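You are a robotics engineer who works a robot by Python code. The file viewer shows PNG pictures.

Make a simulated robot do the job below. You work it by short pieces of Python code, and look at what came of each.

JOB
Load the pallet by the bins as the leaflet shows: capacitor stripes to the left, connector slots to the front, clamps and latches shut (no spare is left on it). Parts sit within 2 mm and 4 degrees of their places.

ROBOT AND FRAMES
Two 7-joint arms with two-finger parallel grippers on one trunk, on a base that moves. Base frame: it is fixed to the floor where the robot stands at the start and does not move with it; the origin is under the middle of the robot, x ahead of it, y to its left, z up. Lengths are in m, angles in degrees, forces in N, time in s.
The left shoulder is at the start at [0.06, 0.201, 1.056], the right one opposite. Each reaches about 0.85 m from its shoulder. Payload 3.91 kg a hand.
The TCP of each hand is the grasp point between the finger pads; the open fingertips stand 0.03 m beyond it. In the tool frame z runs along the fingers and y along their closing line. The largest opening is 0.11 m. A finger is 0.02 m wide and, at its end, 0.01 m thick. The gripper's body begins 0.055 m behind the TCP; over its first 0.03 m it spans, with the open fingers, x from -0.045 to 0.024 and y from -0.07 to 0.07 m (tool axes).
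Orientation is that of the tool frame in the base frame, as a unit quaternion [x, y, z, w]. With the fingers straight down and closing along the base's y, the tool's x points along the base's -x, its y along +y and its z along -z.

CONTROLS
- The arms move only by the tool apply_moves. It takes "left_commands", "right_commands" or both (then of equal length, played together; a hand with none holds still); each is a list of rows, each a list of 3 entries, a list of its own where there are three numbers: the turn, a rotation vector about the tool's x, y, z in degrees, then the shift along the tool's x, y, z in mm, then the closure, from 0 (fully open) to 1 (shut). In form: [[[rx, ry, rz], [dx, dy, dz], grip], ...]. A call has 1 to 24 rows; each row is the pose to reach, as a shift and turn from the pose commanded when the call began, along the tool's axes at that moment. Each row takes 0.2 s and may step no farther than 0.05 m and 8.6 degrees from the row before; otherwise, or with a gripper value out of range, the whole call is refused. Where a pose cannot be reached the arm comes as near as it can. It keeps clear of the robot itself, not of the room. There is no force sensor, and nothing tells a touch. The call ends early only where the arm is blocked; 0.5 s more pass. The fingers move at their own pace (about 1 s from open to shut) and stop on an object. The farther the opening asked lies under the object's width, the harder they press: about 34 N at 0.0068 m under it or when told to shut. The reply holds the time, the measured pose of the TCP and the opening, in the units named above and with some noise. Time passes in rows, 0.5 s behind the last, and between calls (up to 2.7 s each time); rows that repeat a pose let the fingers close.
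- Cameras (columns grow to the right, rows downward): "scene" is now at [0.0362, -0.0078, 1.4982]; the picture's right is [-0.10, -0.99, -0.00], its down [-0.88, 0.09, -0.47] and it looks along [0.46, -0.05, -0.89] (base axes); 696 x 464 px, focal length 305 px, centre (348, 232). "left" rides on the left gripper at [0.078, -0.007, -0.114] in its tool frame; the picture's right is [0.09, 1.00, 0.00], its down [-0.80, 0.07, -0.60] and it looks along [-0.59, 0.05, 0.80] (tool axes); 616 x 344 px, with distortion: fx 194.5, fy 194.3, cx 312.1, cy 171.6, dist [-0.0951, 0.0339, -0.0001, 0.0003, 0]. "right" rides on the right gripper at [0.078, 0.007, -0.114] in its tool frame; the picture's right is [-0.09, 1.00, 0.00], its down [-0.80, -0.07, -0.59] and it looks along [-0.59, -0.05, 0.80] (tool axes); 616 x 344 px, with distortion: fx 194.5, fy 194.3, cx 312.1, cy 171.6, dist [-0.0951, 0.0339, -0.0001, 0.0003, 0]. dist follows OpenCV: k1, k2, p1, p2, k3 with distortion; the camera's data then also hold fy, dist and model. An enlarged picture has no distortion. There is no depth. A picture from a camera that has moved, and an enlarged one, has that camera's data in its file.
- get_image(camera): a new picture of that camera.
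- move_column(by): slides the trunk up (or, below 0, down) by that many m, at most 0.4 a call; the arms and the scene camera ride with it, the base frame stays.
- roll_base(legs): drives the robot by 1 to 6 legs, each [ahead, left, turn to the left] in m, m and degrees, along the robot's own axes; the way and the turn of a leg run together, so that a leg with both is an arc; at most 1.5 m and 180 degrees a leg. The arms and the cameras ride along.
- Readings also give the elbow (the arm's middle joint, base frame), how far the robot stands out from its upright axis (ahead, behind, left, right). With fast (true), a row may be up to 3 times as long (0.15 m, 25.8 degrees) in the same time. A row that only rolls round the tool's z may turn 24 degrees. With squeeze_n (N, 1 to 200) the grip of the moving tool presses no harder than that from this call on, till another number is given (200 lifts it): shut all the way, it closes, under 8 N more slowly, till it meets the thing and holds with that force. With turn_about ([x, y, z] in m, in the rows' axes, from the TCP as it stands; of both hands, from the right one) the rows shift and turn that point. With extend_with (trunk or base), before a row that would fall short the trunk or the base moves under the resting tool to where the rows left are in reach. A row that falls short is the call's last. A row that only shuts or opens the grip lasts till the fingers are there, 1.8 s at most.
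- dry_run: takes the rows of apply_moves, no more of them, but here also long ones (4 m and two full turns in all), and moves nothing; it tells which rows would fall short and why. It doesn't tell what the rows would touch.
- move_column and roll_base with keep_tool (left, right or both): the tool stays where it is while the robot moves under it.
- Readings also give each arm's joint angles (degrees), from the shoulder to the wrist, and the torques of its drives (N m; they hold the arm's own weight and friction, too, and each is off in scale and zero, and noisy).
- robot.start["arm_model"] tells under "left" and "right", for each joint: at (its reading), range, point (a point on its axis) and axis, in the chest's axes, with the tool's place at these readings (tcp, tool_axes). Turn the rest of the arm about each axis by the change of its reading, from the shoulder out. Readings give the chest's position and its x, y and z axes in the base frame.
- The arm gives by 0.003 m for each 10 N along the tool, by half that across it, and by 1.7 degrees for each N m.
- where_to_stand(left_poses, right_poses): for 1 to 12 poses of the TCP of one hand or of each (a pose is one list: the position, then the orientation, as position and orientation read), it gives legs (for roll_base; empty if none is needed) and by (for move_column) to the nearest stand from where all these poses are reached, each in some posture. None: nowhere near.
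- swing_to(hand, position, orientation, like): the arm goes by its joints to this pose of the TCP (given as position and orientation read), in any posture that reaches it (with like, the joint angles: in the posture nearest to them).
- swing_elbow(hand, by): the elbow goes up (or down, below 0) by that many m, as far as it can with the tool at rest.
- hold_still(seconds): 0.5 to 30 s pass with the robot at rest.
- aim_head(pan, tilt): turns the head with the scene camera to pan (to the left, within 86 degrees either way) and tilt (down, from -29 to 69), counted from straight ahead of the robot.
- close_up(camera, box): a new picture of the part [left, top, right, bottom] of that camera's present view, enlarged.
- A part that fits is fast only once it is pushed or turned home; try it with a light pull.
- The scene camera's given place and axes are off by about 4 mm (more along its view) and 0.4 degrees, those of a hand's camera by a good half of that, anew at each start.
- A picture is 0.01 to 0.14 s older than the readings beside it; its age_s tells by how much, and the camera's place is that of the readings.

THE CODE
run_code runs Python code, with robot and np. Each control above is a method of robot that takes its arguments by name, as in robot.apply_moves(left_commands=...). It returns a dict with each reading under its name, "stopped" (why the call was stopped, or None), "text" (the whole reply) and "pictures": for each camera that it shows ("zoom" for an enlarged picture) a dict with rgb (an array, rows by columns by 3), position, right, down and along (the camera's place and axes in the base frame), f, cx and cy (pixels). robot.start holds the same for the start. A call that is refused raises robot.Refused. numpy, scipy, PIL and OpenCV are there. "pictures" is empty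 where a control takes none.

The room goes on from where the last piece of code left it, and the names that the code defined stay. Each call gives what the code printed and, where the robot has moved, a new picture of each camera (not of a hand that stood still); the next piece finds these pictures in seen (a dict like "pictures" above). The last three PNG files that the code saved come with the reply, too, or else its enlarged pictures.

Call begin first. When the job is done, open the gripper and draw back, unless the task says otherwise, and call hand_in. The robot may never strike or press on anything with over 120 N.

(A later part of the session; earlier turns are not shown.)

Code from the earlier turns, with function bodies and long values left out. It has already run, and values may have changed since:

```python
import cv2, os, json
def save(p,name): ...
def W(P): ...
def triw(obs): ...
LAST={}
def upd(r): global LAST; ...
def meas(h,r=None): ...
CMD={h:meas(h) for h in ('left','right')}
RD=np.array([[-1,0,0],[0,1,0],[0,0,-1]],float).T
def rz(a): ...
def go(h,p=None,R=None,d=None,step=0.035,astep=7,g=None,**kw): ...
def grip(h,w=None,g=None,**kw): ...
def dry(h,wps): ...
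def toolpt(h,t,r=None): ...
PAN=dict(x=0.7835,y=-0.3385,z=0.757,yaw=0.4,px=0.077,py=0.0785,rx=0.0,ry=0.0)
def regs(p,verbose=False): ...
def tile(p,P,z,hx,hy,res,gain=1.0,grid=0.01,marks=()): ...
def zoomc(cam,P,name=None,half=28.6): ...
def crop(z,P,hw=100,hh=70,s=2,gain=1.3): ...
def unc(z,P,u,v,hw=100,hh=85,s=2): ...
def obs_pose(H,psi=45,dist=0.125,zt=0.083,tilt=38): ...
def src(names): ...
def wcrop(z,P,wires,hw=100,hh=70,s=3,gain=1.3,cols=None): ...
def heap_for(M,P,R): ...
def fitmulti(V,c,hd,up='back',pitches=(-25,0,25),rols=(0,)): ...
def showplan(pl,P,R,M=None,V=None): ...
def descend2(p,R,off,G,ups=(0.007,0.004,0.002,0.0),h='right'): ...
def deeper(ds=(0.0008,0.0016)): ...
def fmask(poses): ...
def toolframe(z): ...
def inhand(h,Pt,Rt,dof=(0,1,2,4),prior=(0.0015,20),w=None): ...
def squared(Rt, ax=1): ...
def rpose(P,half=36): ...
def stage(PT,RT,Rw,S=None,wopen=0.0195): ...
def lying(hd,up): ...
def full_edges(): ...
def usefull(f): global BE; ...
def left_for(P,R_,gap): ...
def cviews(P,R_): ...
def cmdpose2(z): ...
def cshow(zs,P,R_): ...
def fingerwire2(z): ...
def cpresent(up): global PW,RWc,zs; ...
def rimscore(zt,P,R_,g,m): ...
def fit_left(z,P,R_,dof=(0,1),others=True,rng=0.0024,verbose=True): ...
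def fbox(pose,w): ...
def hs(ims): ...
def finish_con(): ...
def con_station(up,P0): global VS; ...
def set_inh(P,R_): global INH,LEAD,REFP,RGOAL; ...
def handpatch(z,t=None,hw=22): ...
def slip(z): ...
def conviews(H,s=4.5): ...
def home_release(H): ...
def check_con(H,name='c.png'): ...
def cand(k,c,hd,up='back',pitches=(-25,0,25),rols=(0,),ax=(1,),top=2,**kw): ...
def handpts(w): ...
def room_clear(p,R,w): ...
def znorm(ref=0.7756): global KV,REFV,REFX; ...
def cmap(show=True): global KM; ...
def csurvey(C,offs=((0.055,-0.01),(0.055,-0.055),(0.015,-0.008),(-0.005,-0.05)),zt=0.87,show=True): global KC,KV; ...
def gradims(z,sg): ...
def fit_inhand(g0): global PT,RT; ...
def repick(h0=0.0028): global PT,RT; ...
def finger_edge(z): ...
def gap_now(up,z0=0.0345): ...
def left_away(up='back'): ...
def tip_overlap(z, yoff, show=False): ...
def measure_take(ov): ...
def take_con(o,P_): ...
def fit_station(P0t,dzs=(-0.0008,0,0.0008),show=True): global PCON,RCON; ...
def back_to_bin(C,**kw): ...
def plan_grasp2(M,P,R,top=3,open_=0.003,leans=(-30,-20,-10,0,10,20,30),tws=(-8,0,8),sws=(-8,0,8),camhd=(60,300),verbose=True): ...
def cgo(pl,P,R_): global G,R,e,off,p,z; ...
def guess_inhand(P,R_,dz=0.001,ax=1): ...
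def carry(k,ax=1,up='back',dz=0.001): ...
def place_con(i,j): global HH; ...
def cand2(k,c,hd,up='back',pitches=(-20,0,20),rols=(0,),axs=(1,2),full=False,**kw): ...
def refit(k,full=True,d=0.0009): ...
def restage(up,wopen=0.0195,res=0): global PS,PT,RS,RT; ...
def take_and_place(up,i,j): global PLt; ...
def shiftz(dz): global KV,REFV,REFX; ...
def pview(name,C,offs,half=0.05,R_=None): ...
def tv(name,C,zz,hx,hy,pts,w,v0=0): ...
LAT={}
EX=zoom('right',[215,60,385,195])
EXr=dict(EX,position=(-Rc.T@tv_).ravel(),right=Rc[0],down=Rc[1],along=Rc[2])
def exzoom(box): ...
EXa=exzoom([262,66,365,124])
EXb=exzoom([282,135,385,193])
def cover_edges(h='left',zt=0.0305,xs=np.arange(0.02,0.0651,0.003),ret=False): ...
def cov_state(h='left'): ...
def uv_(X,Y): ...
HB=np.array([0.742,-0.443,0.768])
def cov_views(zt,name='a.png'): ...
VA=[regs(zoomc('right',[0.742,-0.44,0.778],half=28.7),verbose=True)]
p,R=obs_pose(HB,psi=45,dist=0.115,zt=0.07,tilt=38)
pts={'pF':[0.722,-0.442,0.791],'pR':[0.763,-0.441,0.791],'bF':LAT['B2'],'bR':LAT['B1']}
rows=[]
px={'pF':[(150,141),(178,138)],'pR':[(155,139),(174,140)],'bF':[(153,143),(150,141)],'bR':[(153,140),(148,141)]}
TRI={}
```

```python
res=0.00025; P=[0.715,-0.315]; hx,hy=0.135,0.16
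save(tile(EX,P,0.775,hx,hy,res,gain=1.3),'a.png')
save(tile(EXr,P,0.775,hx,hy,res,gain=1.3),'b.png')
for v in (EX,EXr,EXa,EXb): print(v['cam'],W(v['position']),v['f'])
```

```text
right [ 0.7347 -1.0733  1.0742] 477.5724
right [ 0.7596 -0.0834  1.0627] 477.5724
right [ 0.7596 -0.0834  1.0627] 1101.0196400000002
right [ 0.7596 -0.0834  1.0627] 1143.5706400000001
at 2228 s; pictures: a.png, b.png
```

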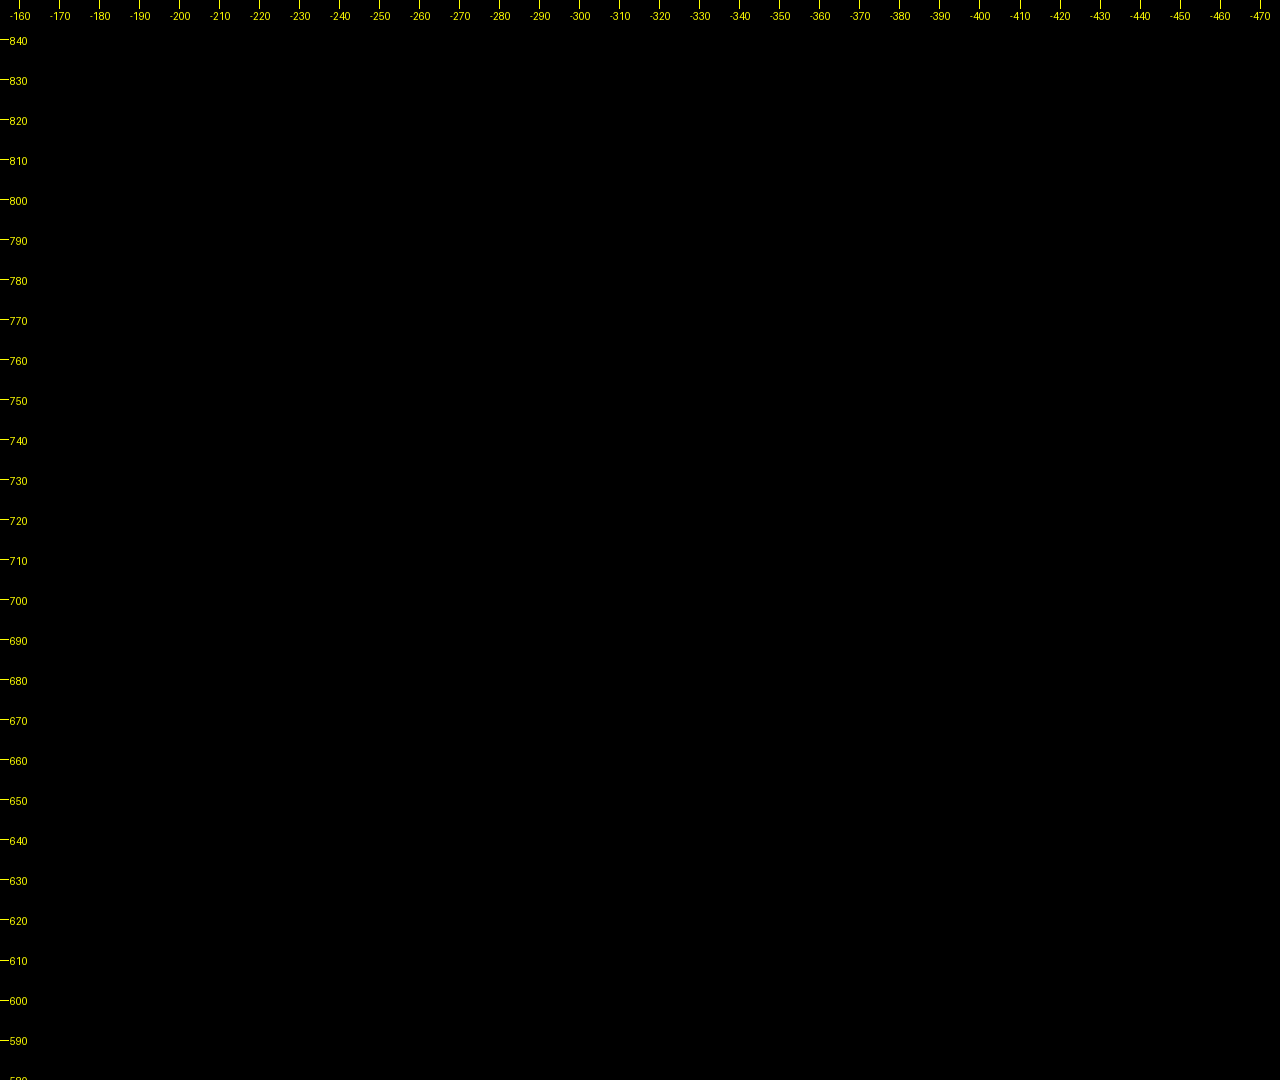

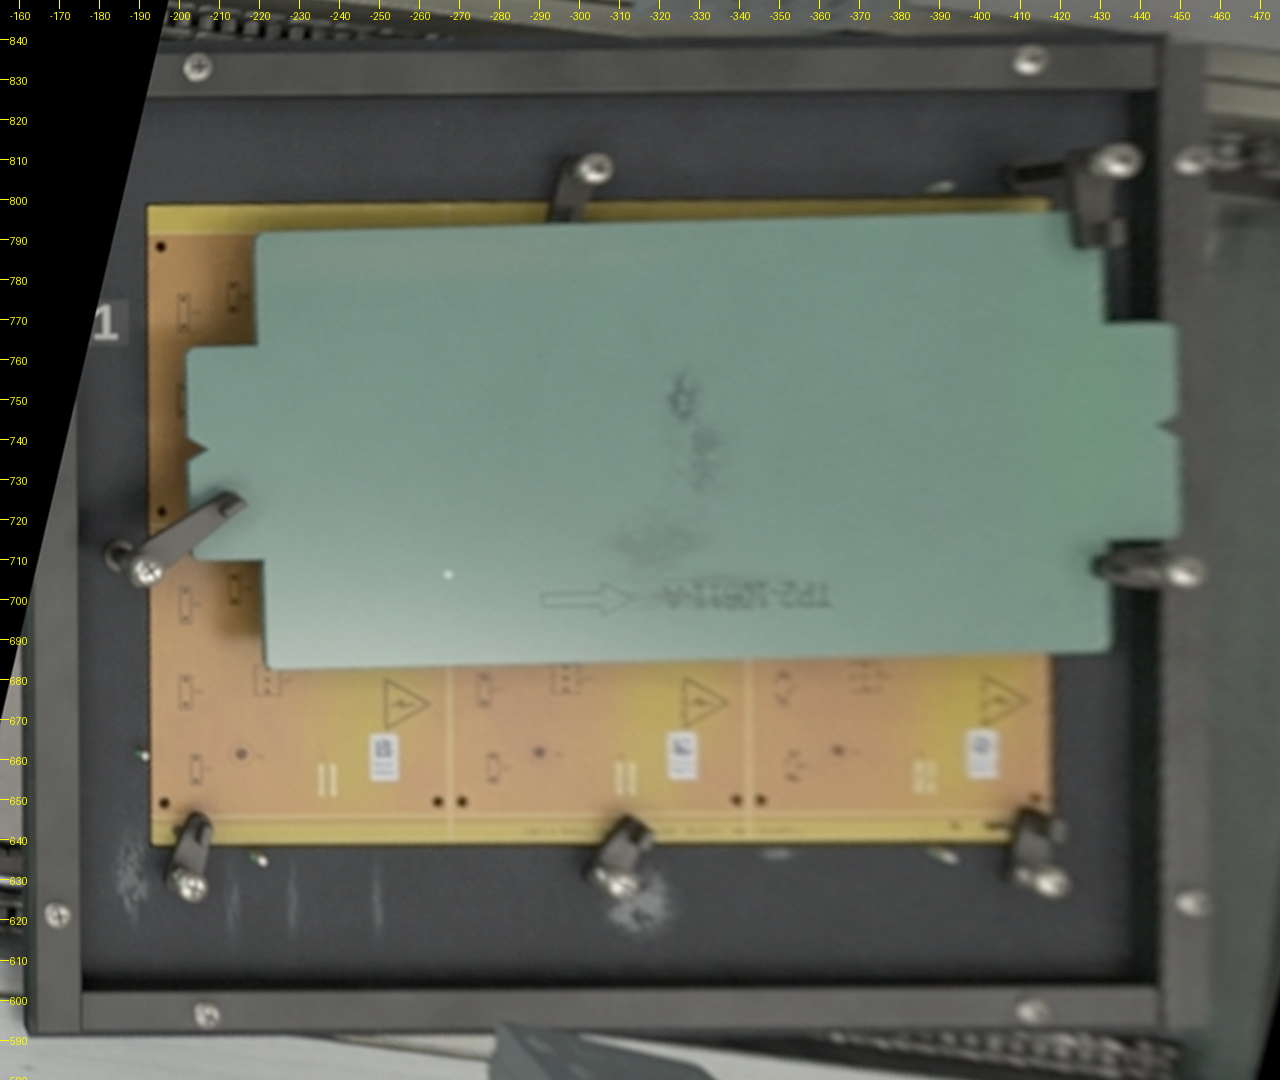

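```python
RCOV=rz(-88.3)@RD
go('left',CMD['left'][0]+[-0.0012,0.0002,-0.015],RCOV,step=0.004)
upd(robot.hold_still(seconds=0.5)); print(meas('left'),CMD['left'][0])
CV2=cov_views(0.7895)
zr=CV2[2]
def pinview(zr,zp,name='b.png'):
    ims=[]
    for k in ('bF','bR'):
        b=TRI[k]; c=np.array([b[0],b[1],(zp+b[2])/2])
        ims.append(wcrop(zr,c,[[b,[b[0],b[1],zp+0.006]],[[b[0]-0.001,b[1]+0.001,zp],[b[0]+0.001,b[1]-0.001,zp]]],50,60,5,1.6))
    save(np.hstack(ims),name)
pinview(zr,0.777)
```

```text
(array([ 0.7412, -0.3228,  0.8128]), array([[-0.0286,  0.9996,  0.    ],
       [ 0.9996,  0.0286,  0.    ],
       [ 0.    ,  0.    , -1.    ]])) [ 0.7413 -0.3233  0.812 ]
reg 18 0.01 [-0.23 -0.13  0.06] [-0.02  0.03  0.13]
reg 23 0.009 [-0.26 -0.13  0.09] [-0.02  0.03  0.14]
reg 2 0.013 [-0.37 -0.64  0.22] [ 0.01 -0.01  0.03]
at 2230 s; pictures: scene, left, a.png, r0.png, b.png
```

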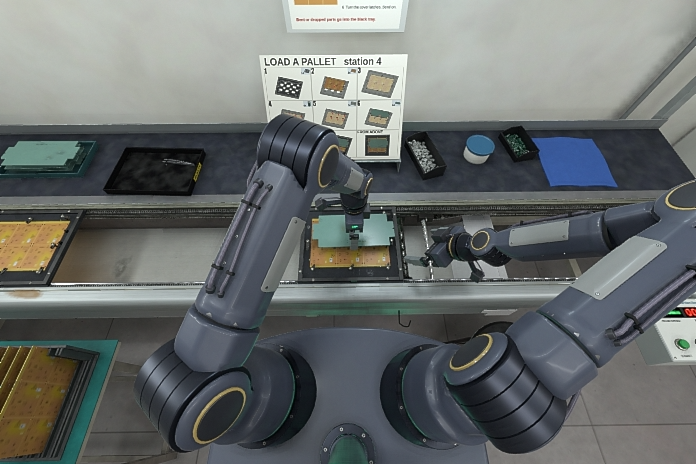

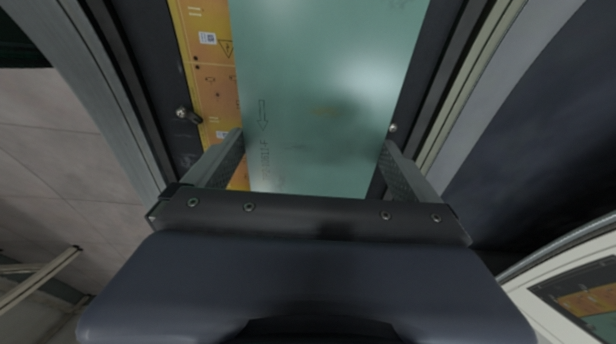

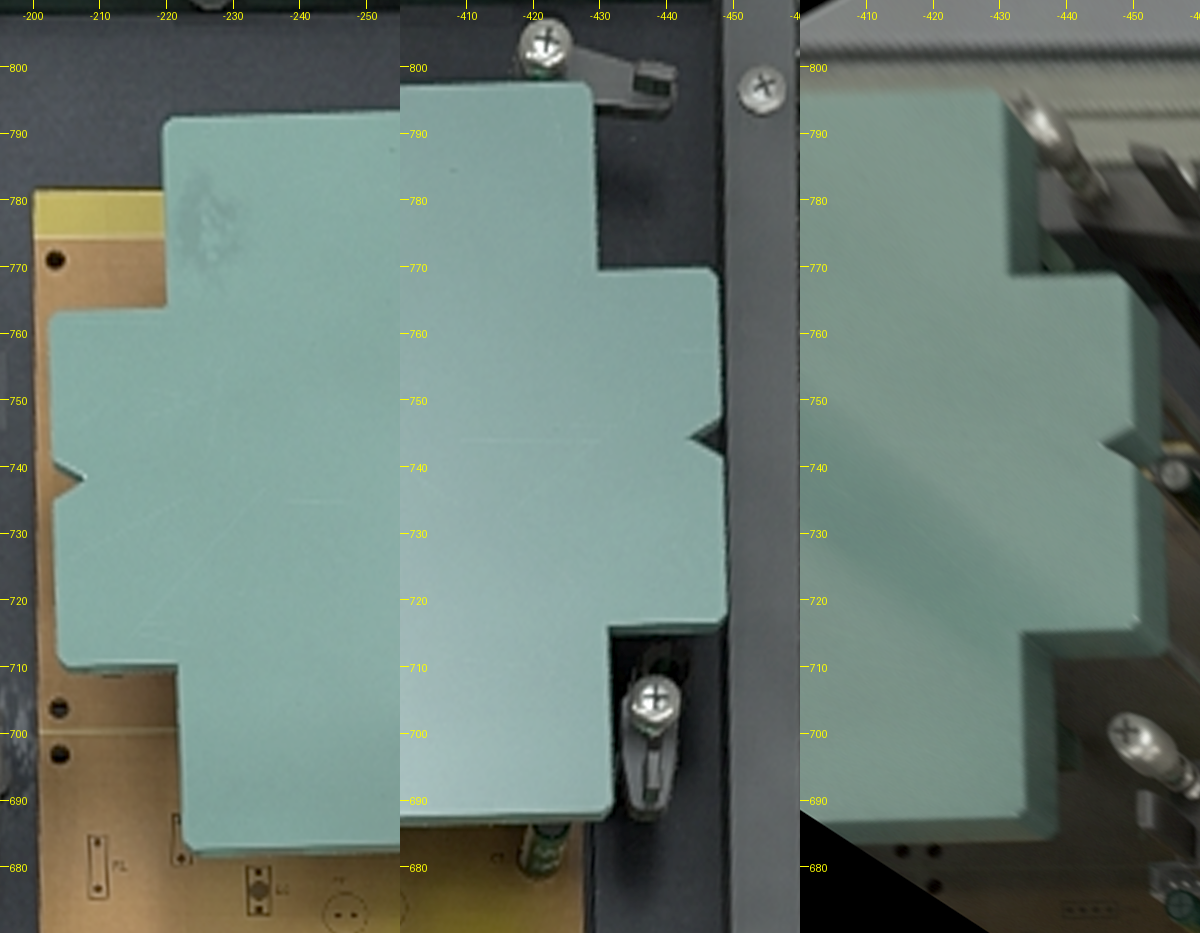

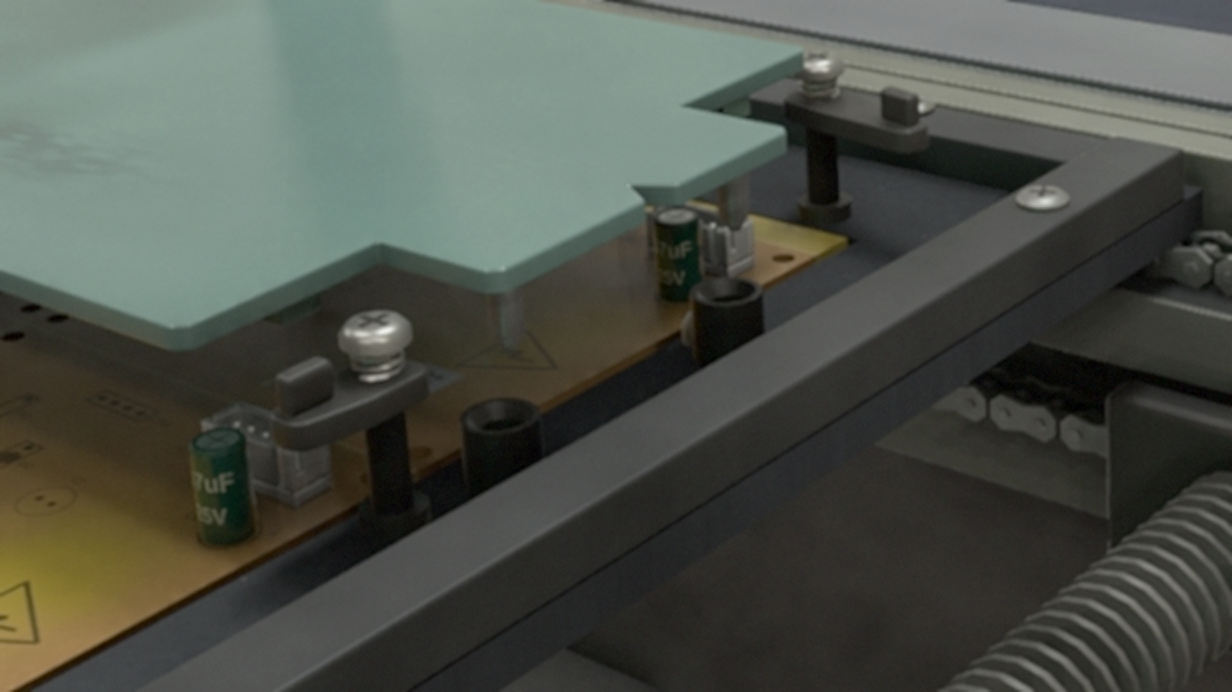

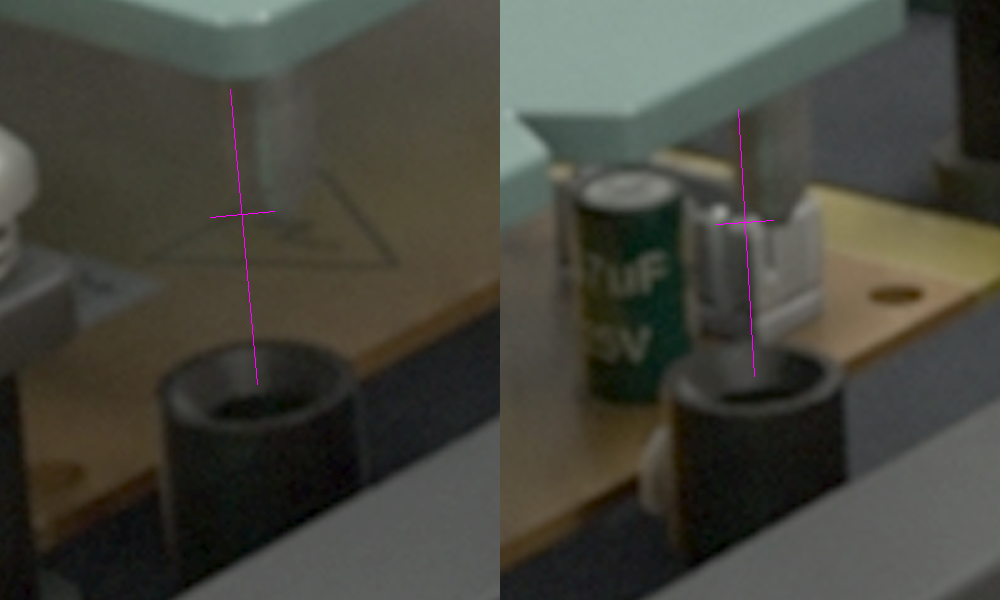

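```python
go('left',CMD['left'][0]+[-0.0017,0.0004,-0.004],RCOV,step=0.002)
upd(robot.hold_still(seconds=0.5)); print(meas('left'),CMD['left'][0])
CV3=cov_views(0.7845)
pinview(CV3[2],0.772)
```

```text
(array([ 0.7396, -0.3224,  0.8086]), array([[-0.0286,  0.9996,  0.    ],
       [ 0.9996,  0.0286,  0.    ],
       [ 0.    ,  0.    , -1.    ]])) [ 0.7396 -0.3229  0.808 ]
reg 15 0.009 [-0.23 -0.13  0.04] [-0.02  0.03  0.11]
reg 19 0.009 [-0.24 -0.16  0.05] [-0.02  0.03  0.13]
reg: too few marks 0
at 2231 s; pictures: scene, left, a.png, r0.png, b.png
```

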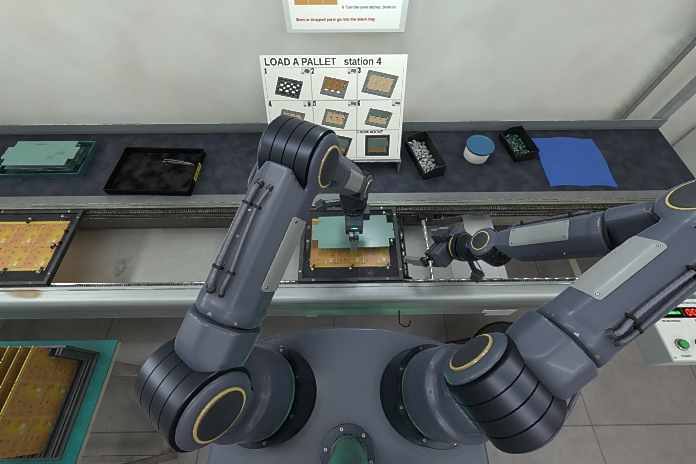

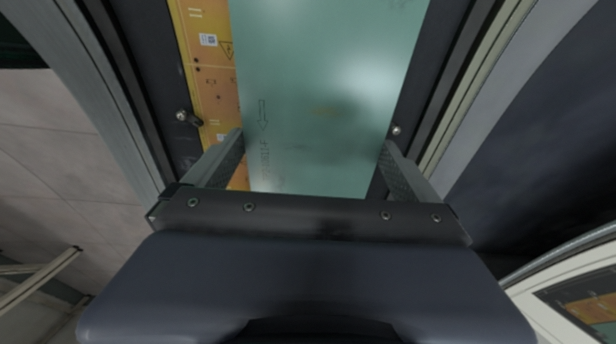

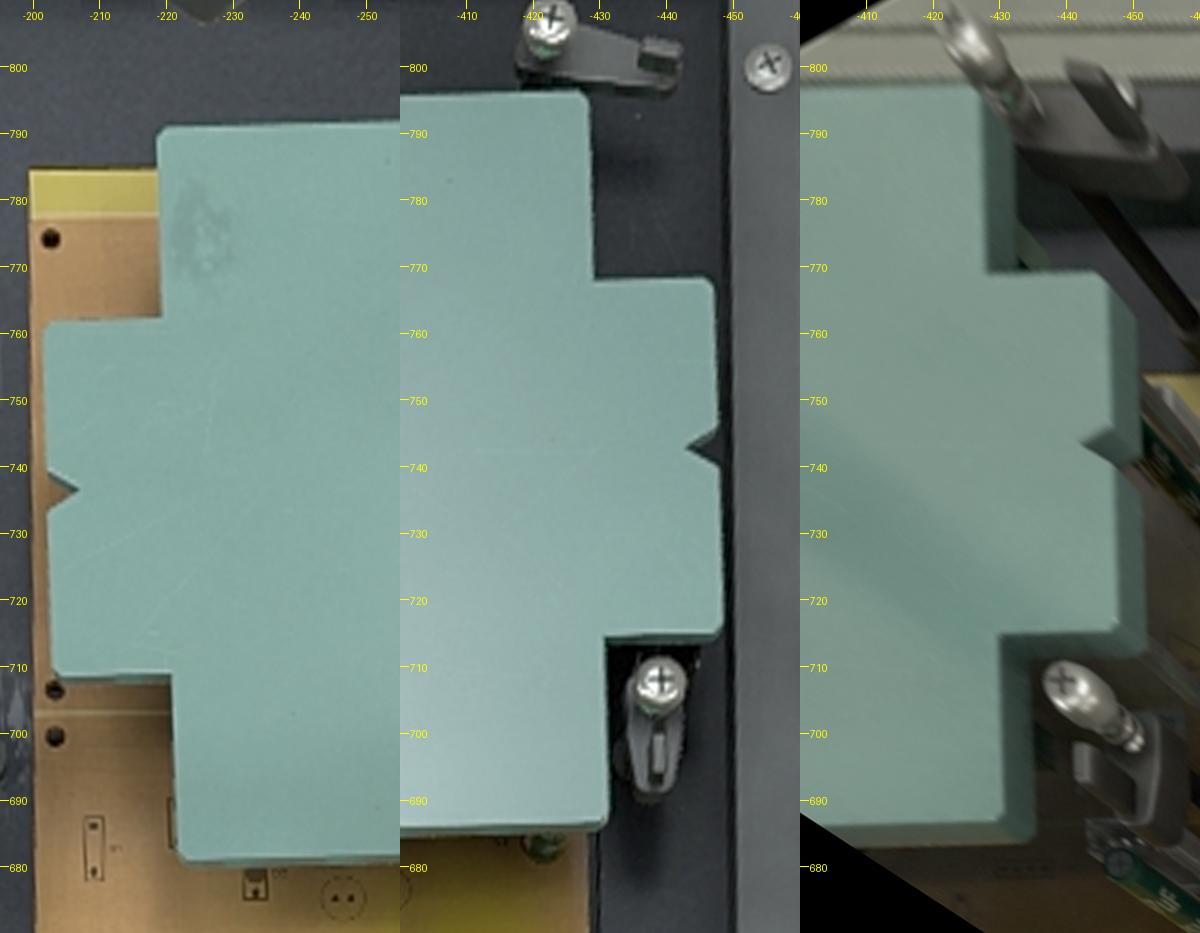

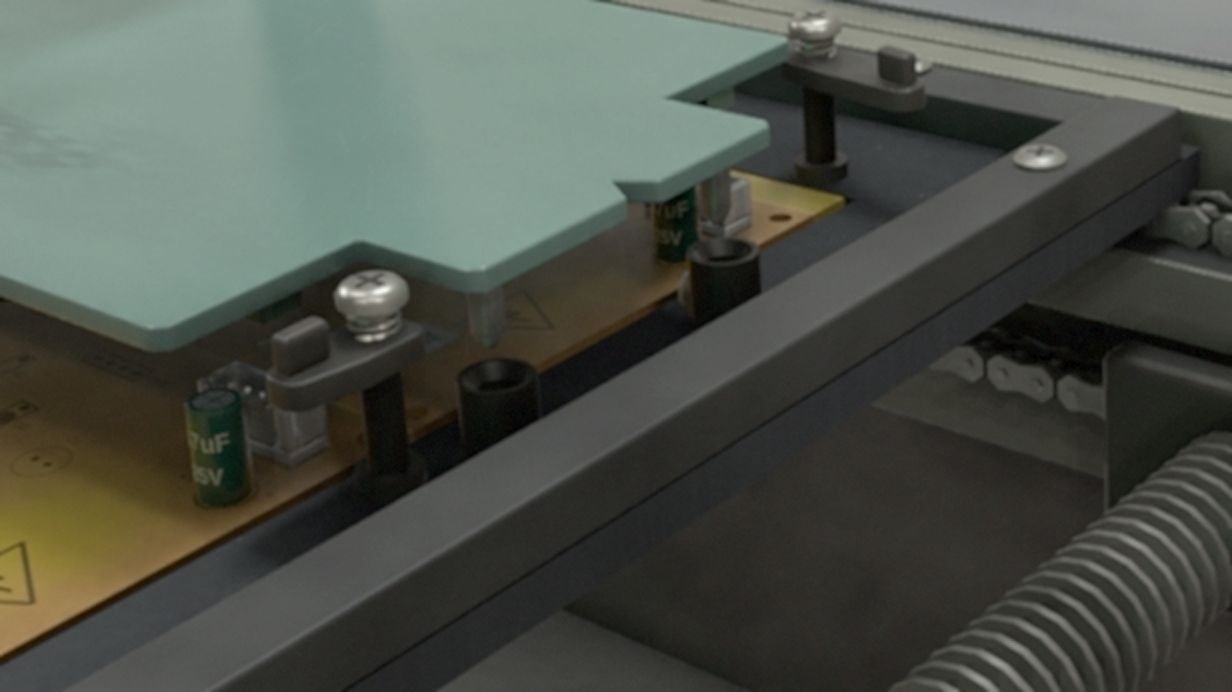

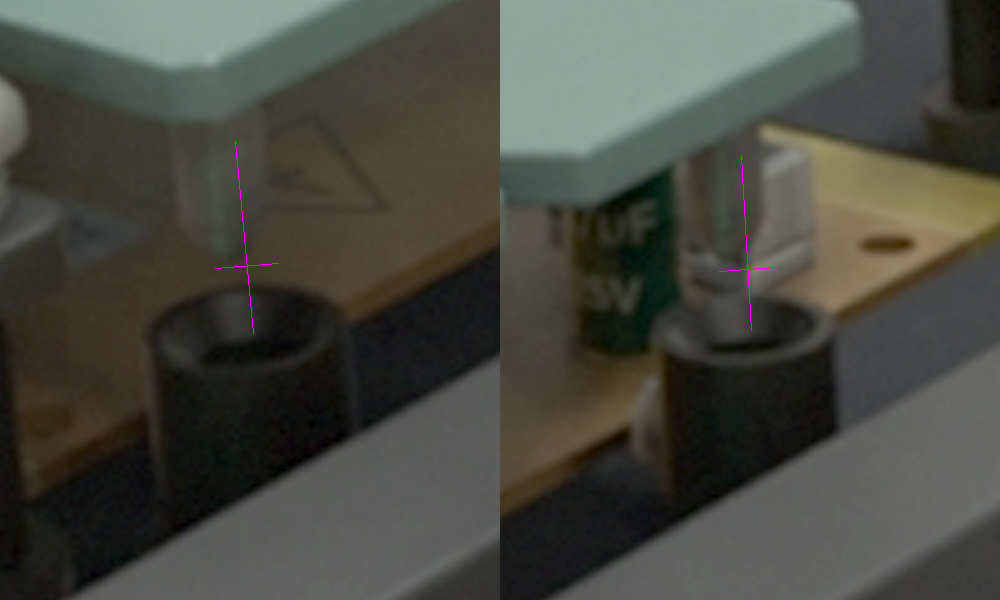

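```python
RCOV=rz(-88.38)@RD
go('left',CMD['left'][0]+[0.0006,-0.0004,-0.005],RCOV,step=0.0015)
upd(robot.hold_still(seconds=0.5)); print(meas('left'),CMD['left'][0])
def tq(h='left',n=3):
    T_=[]
    for i in range(n):
        r=robot.hold_still(seconds=0.5); upd(r); T_.append(r[h+'_joint torques'] if h+'_joint torques' in r else r[h+'_joint_torques'])
    return np.mean(T_,0)
print([k for k in LAST.keys()])
CV4=cov_views(0.780)
pinview(CV4[2],0.7675)
```

```text
(array([ 0.7397, -0.3238,  0.8034]), array([[-0.0286,  0.9996,  0.    ],
       [ 0.9996,  0.0286,  0.    ],
       [ 0.    ,  0.    , -1.    ]])) [ 0.7402 -0.3233  0.803 ]
['stopped', 'text', 'time', 'left_position', 'left_orientation', 'left_width', 'left_joint angles', 'left_joint torques', 'left_elbow', 'right_position', 'right_orientation', 'right_width', 'right_joint angles', 'right_joint torques', 'right_elbow', 'trunk travel left (down, up)', 'robot x, y, heading', 'stands out', 'chest position', 'chest axes', 'head pan, tilt', 'pictures']
reg 14 0.01 [-0.24 -0.13  0.05] [-0.02  0.03  0.11]
reg 18 0.008 [-0.22 -0.13  0.02] [-0.02  0.03  0.12]
reg: too few marks 0
at 2233 s; pictures: scene, left, a.png, r0.png, b.png
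```

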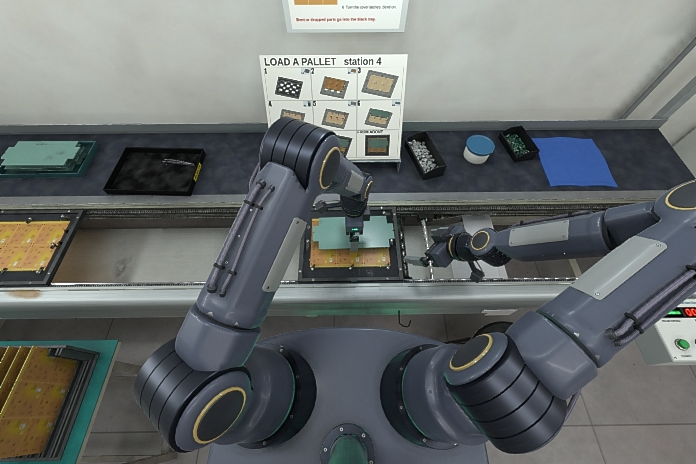

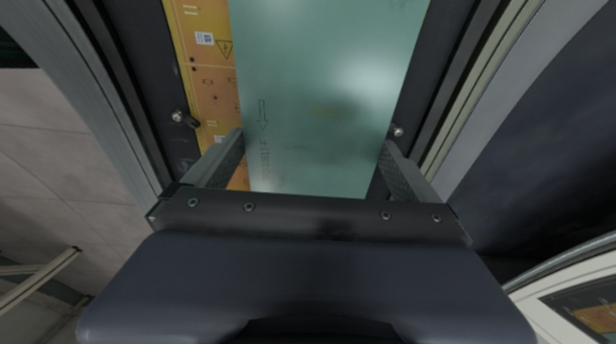

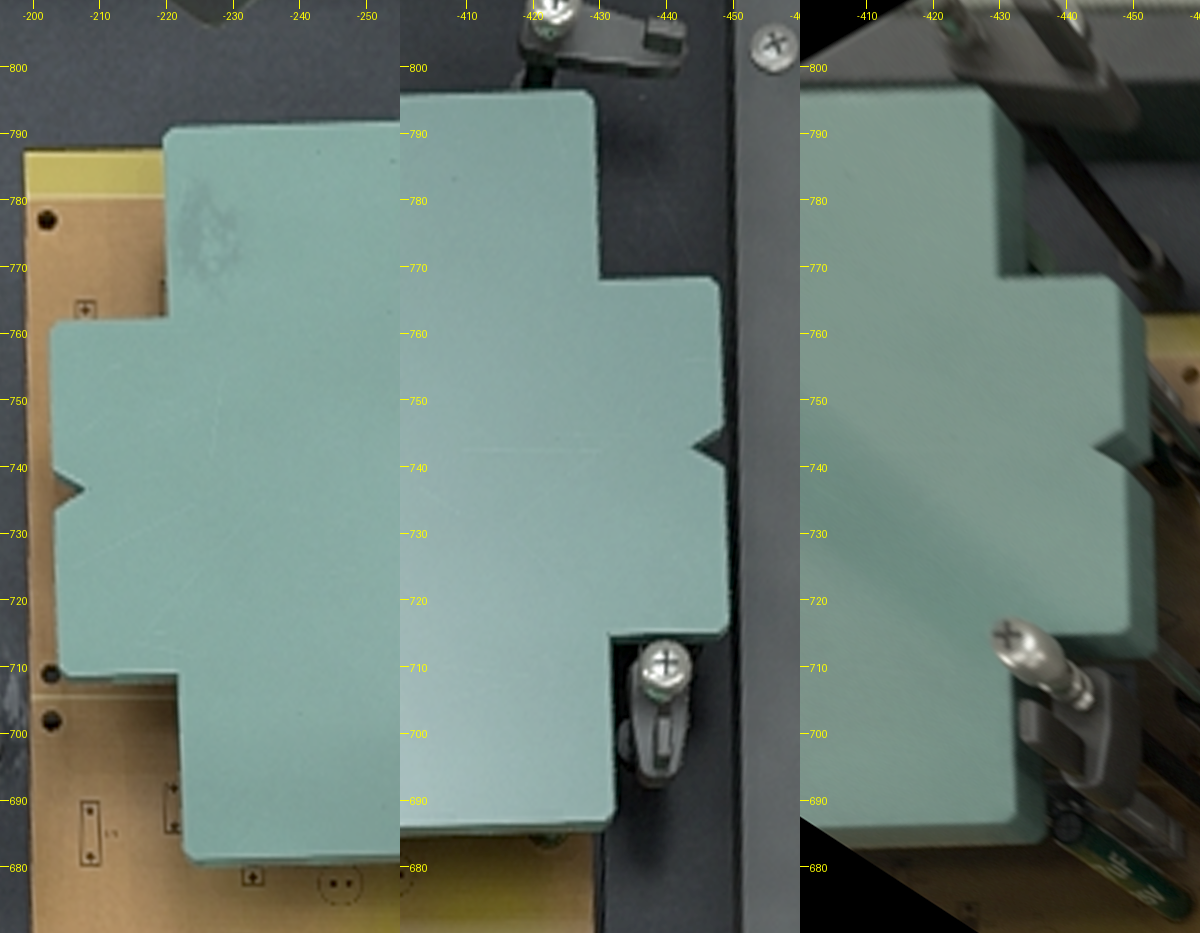

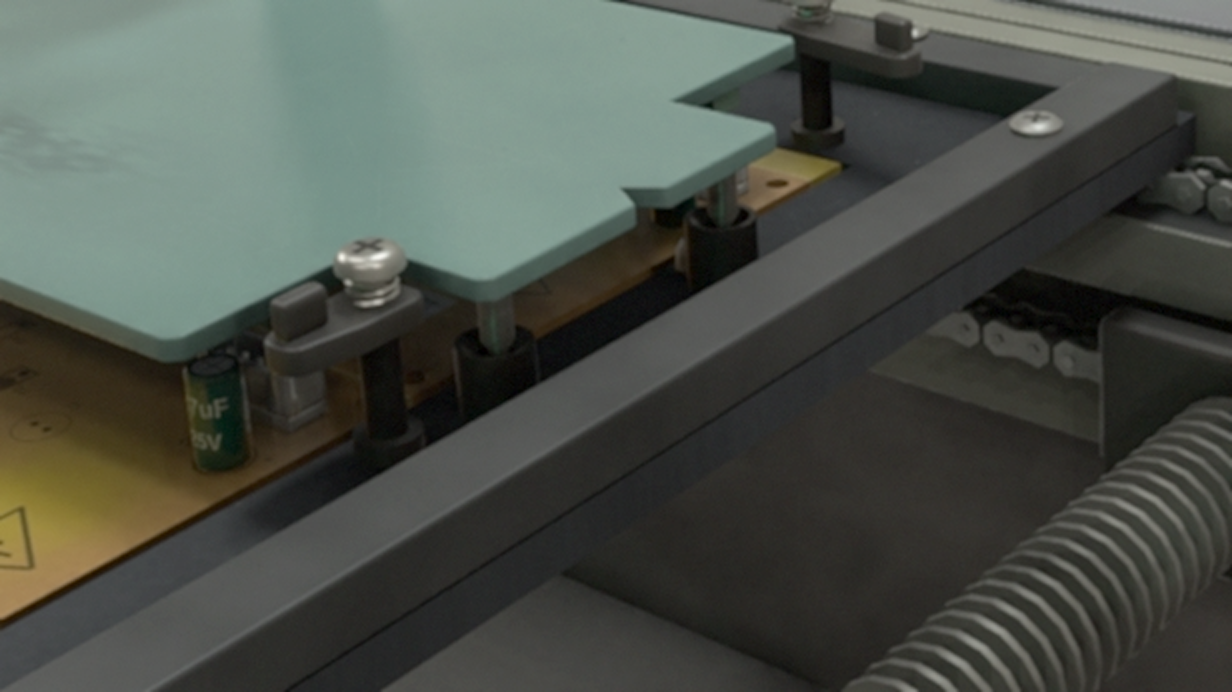

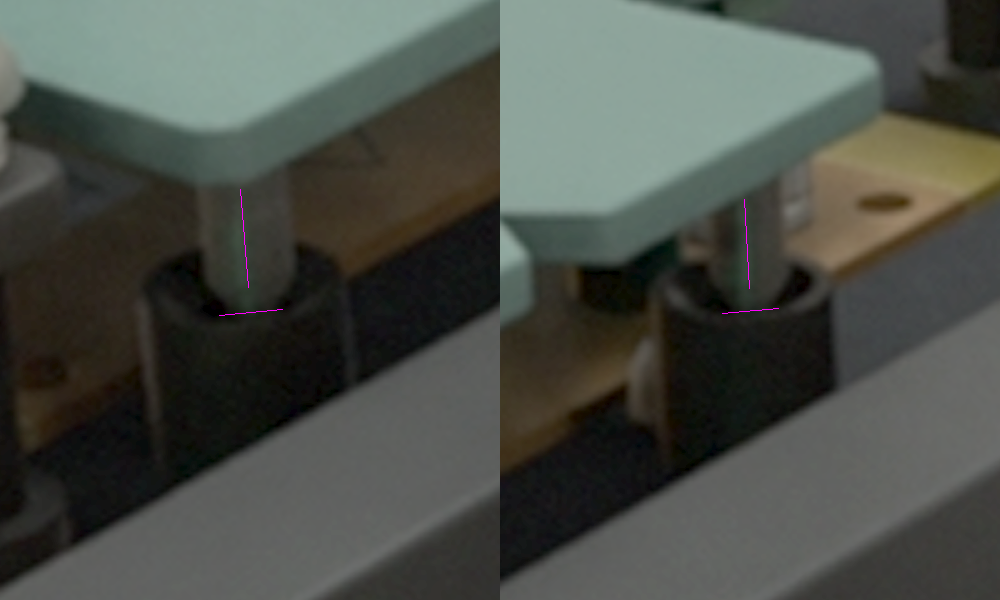

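```python
T0=tq(); print(T0.round(2))
go('left',CMD['left'][0]+[0.0003,0.0003,-0.004],RCOV,step=0.001)
T1_=tq(); print((T1_-T0).round(2)); print(meas('left'),CMD['left'][0])
CV5=cov_views(0.776)
pinview(CV5[2],0.7675)
```

```text
[ -5.66 -17.87   0.36  -3.21  -0.02   0.    -0.15]
[-0.03 -0.08 -0.05  0.2   0.01 -0.   -0.  ]
(array([ 0.7403, -0.323 ,  0.7992]), array([[-0.0286,  0.9996,  0.    ],
       [ 0.9996,  0.0286,  0.    ],
       [ 0.    ,  0.    , -1.    ]])) [ 0.7405 -0.323   0.799 ]
reg 14 0.01 [-0.21 -0.13  0.03] [-0.02  0.03  0.11]
reg 18 0.008 [-0.24 -0.15  0.05] [-0.02  0.03  0.13]
reg: too few marks 0
at 2237 s; pictures: scene, left, a.png, r0.png, b.png
```

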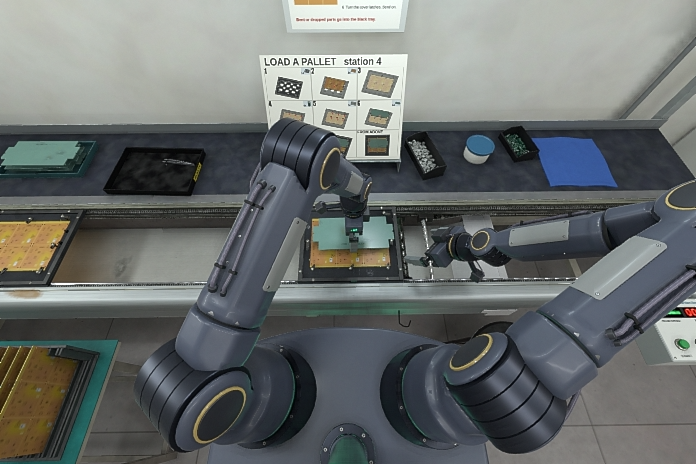

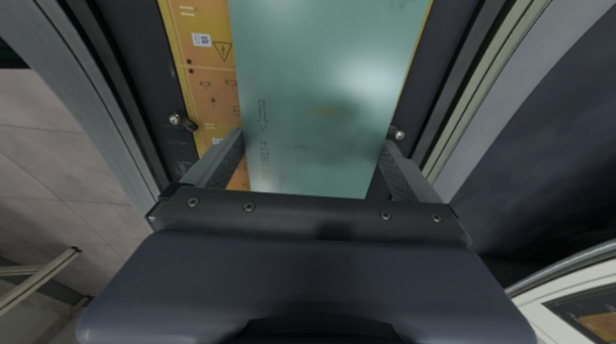

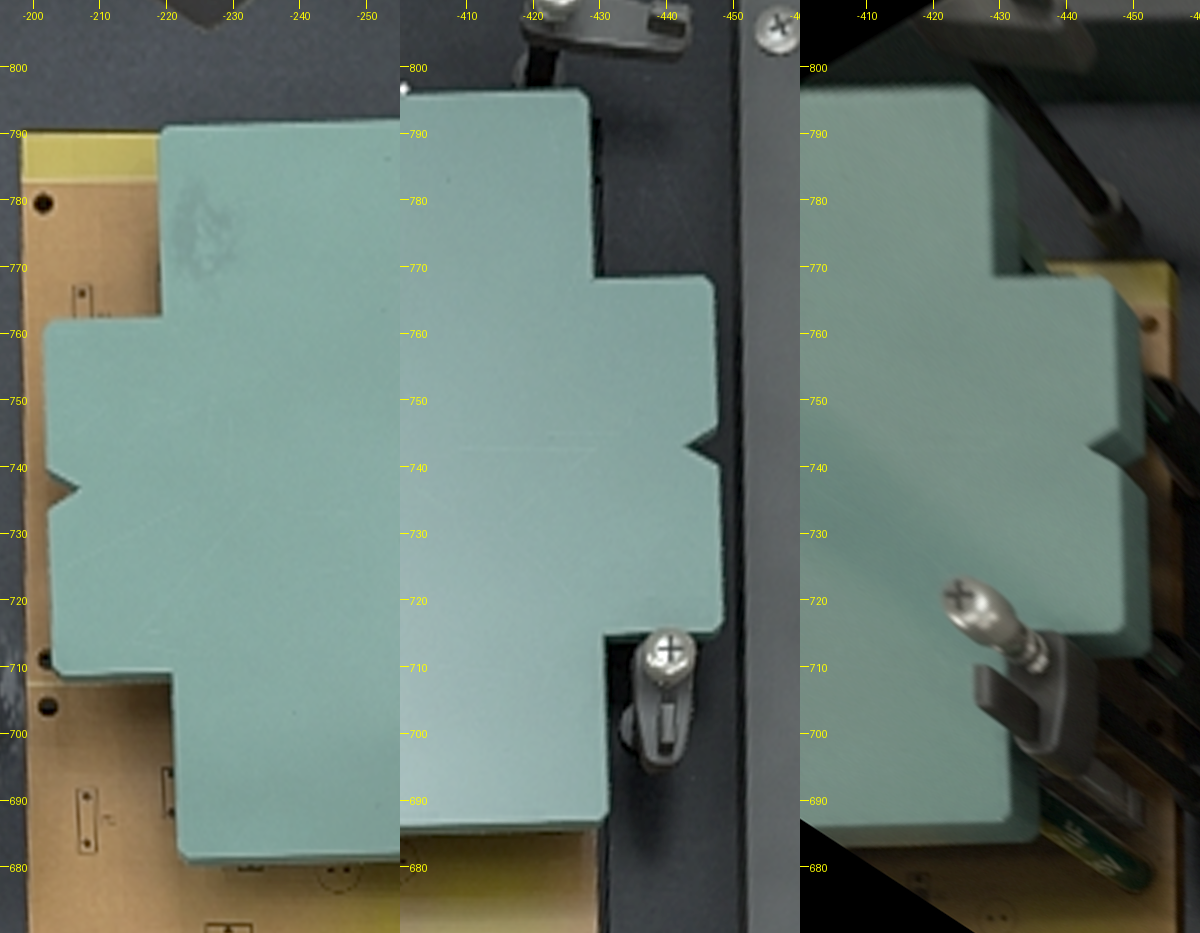

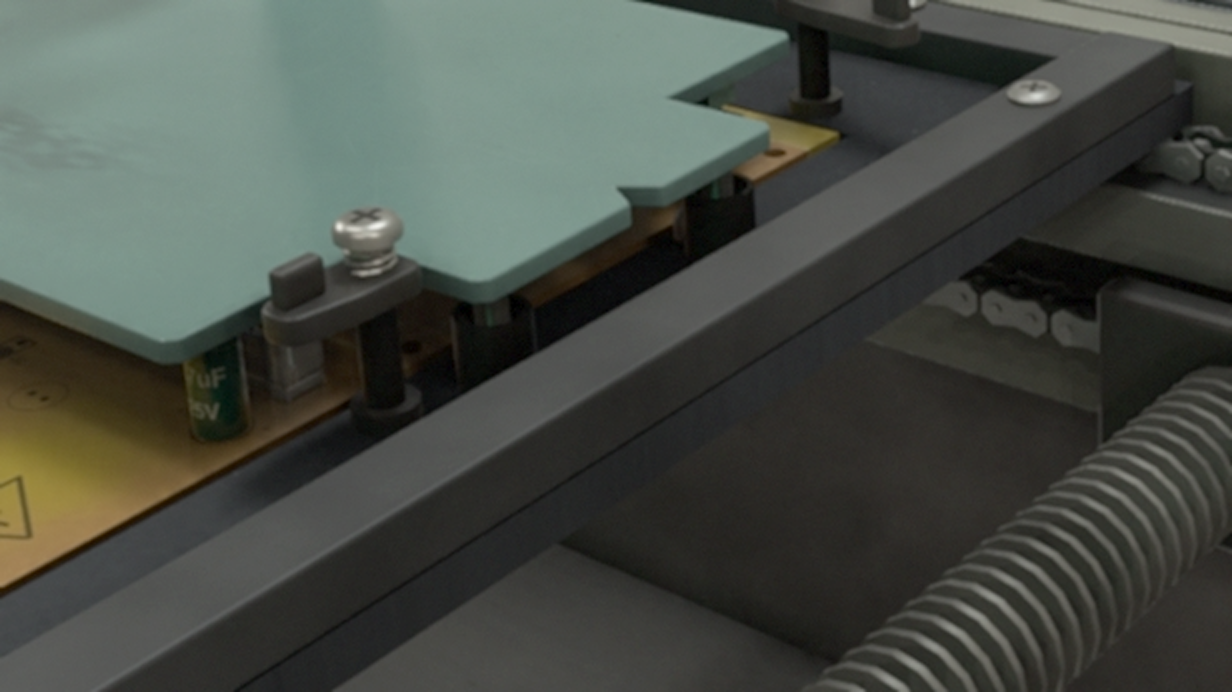

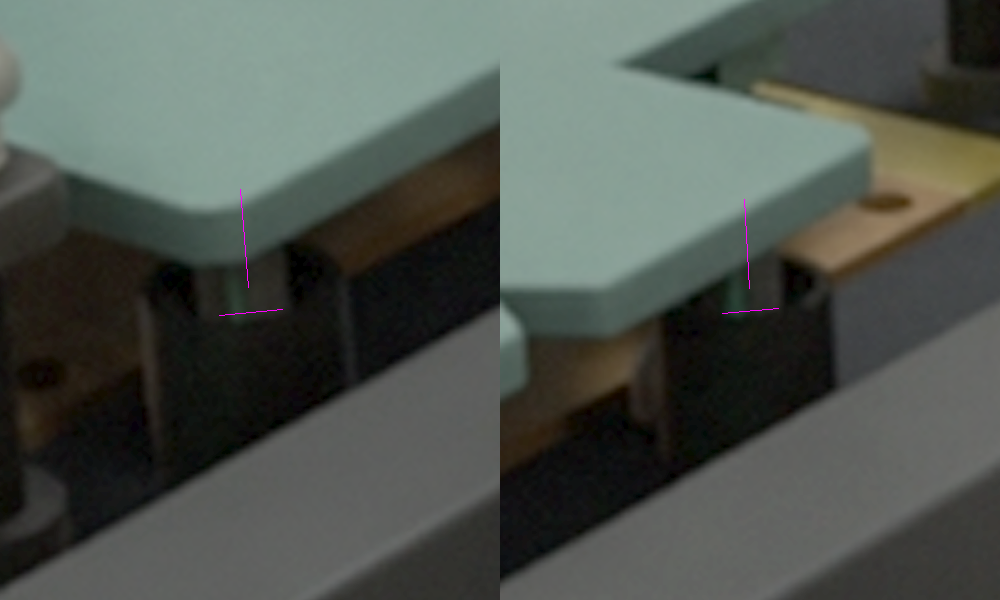

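```python
for i in range(6):
    go('left',d=[0,0.0 if i else -0.0003,-0.0006])
    t=tq(n=2)-T0; print(CMD['left'][0][2].round(4),meas('left')[0].round(4),t.round(2))
    if t[1]>1.2: break
CV6=cov_views(0.775)
```

```text
0.7984 [ 0.7403 -0.323   0.7992] [-0.03  0.03 -0.07  0.1  -0.01 -0.01  0.01]
0.7978 [ 0.7395 -0.323   0.7975] [-0.36 -0.19  0.34 -0.74  0.16 -0.29  0.07]
0.7972 [ 0.7396 -0.3229  0.7975] [-0.6  -0.55  0.55 -0.77  0.22 -0.42  0.09]
0.7966 [ 0.7394 -0.3227  0.7971] [ 0.01  1.19 -0.05  0.48  0.03 -0.22 -0.01]
0.796 [ 0.7391 -0.3227  0.797 ] [ 0.96  1.57  0.19  0.75 -0.02 -0.2  -0.06]
reg 14 0.01 [-0.21 -0.13  0.  ] [-0.02  0.03  0.11]
reg 18 0.009 [-0.21 -0.15 -0.  ] [-0.02  0.03  0.13]
reg: too few marks 0
at 2244 s; pictures: scene, a.png, r0.png
```

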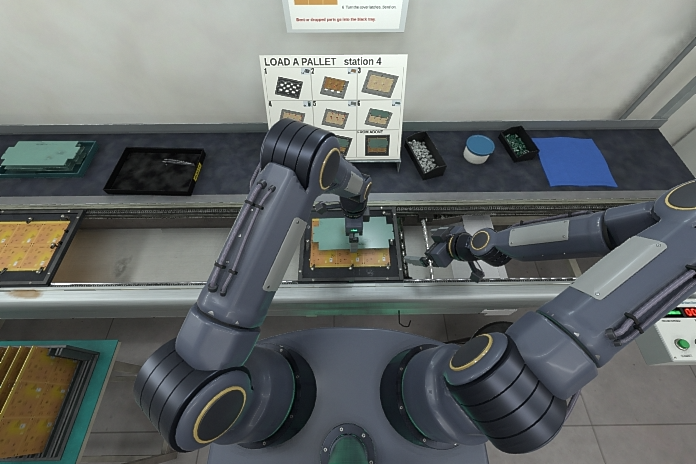

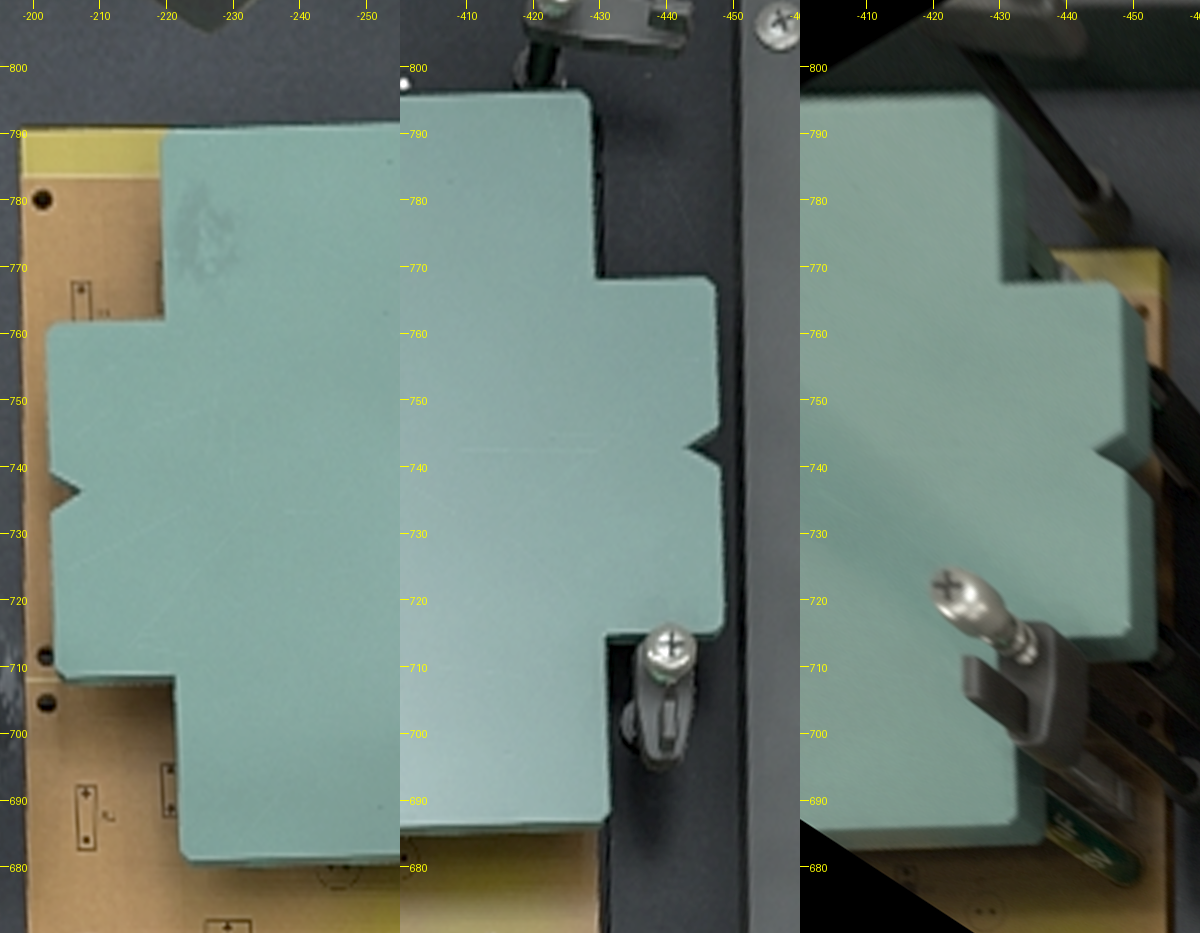

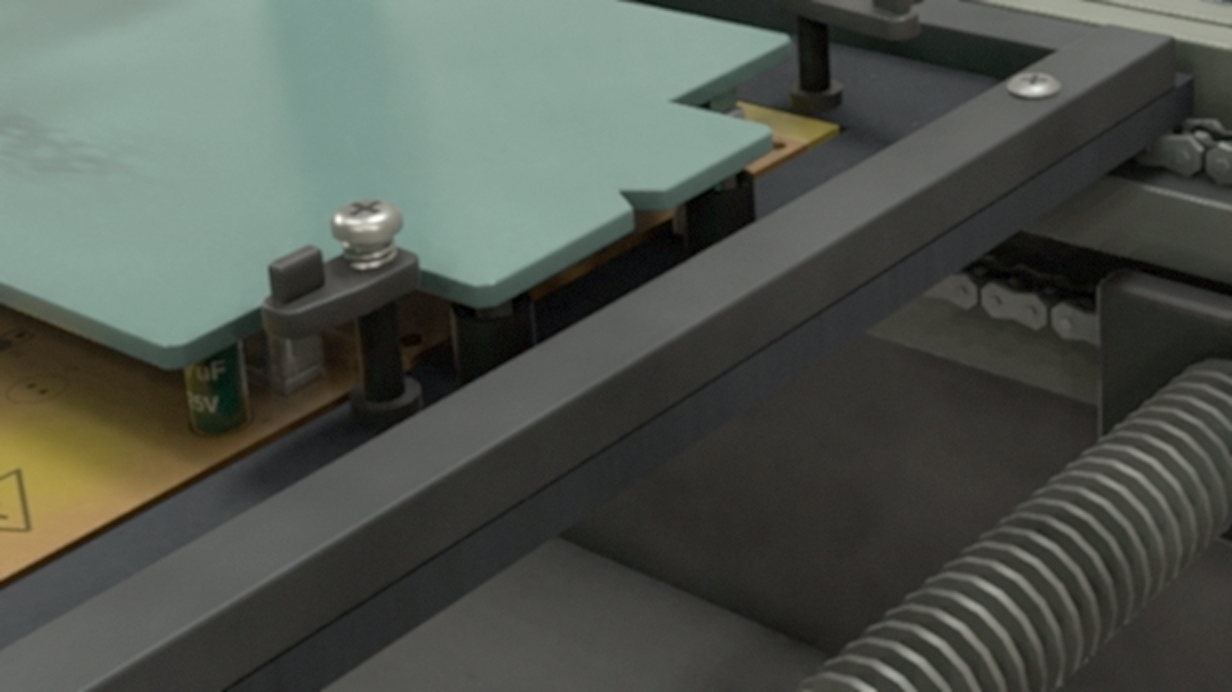

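```python
go('left',d=[0,0,0.0007]); print((tq(n=2)-T0).round(2))
w=grip('left',g=0.0); print(w); upd(robot.hold_still(seconds=1.0)); print(LAST['left_width'],meas('left')[0],(tq(n=2)-T0).round(2))
def fingers(name='b.png'):
    ims=[]
    for s in (1,-1):
        z=zoomc('left',toolpt('left',[0.008,s*0.055,0.024]),half=29); ims.append(z['rgb'][::-1,::-1])
    save(np.hstack(ims),name)
go('left',d=[0,0,0.002],step=0.001); print(meas('left')[0],(tq(n=2)-T0).round(2))
CV7=cov_views(0.775); fingers()
```

```text
[ 0.14  0.4  -0.14 -0.08 -0.02 -0.1   0.07]
0.11
0.11 [ 0.7409 -0.3222  0.7963] [ 0.15  1.08  0.07  0.6   0.02  0.14 -0.01]
[ 0.741  -0.3235  0.799 ] [ 0.03  0.83  0.1   0.34  0.01 -0.01  0.01]
reg 14 0.01 [-0.24 -0.13  0.05] [-0.02  0.03  0.1 ]
reg 18 0.008 [-0.23 -0.15  0.05] [-0.02  0.03  0.12]
reg: too few marks 0
at 2250 s; pictures: scene, a.png, r0.png, b.png
```

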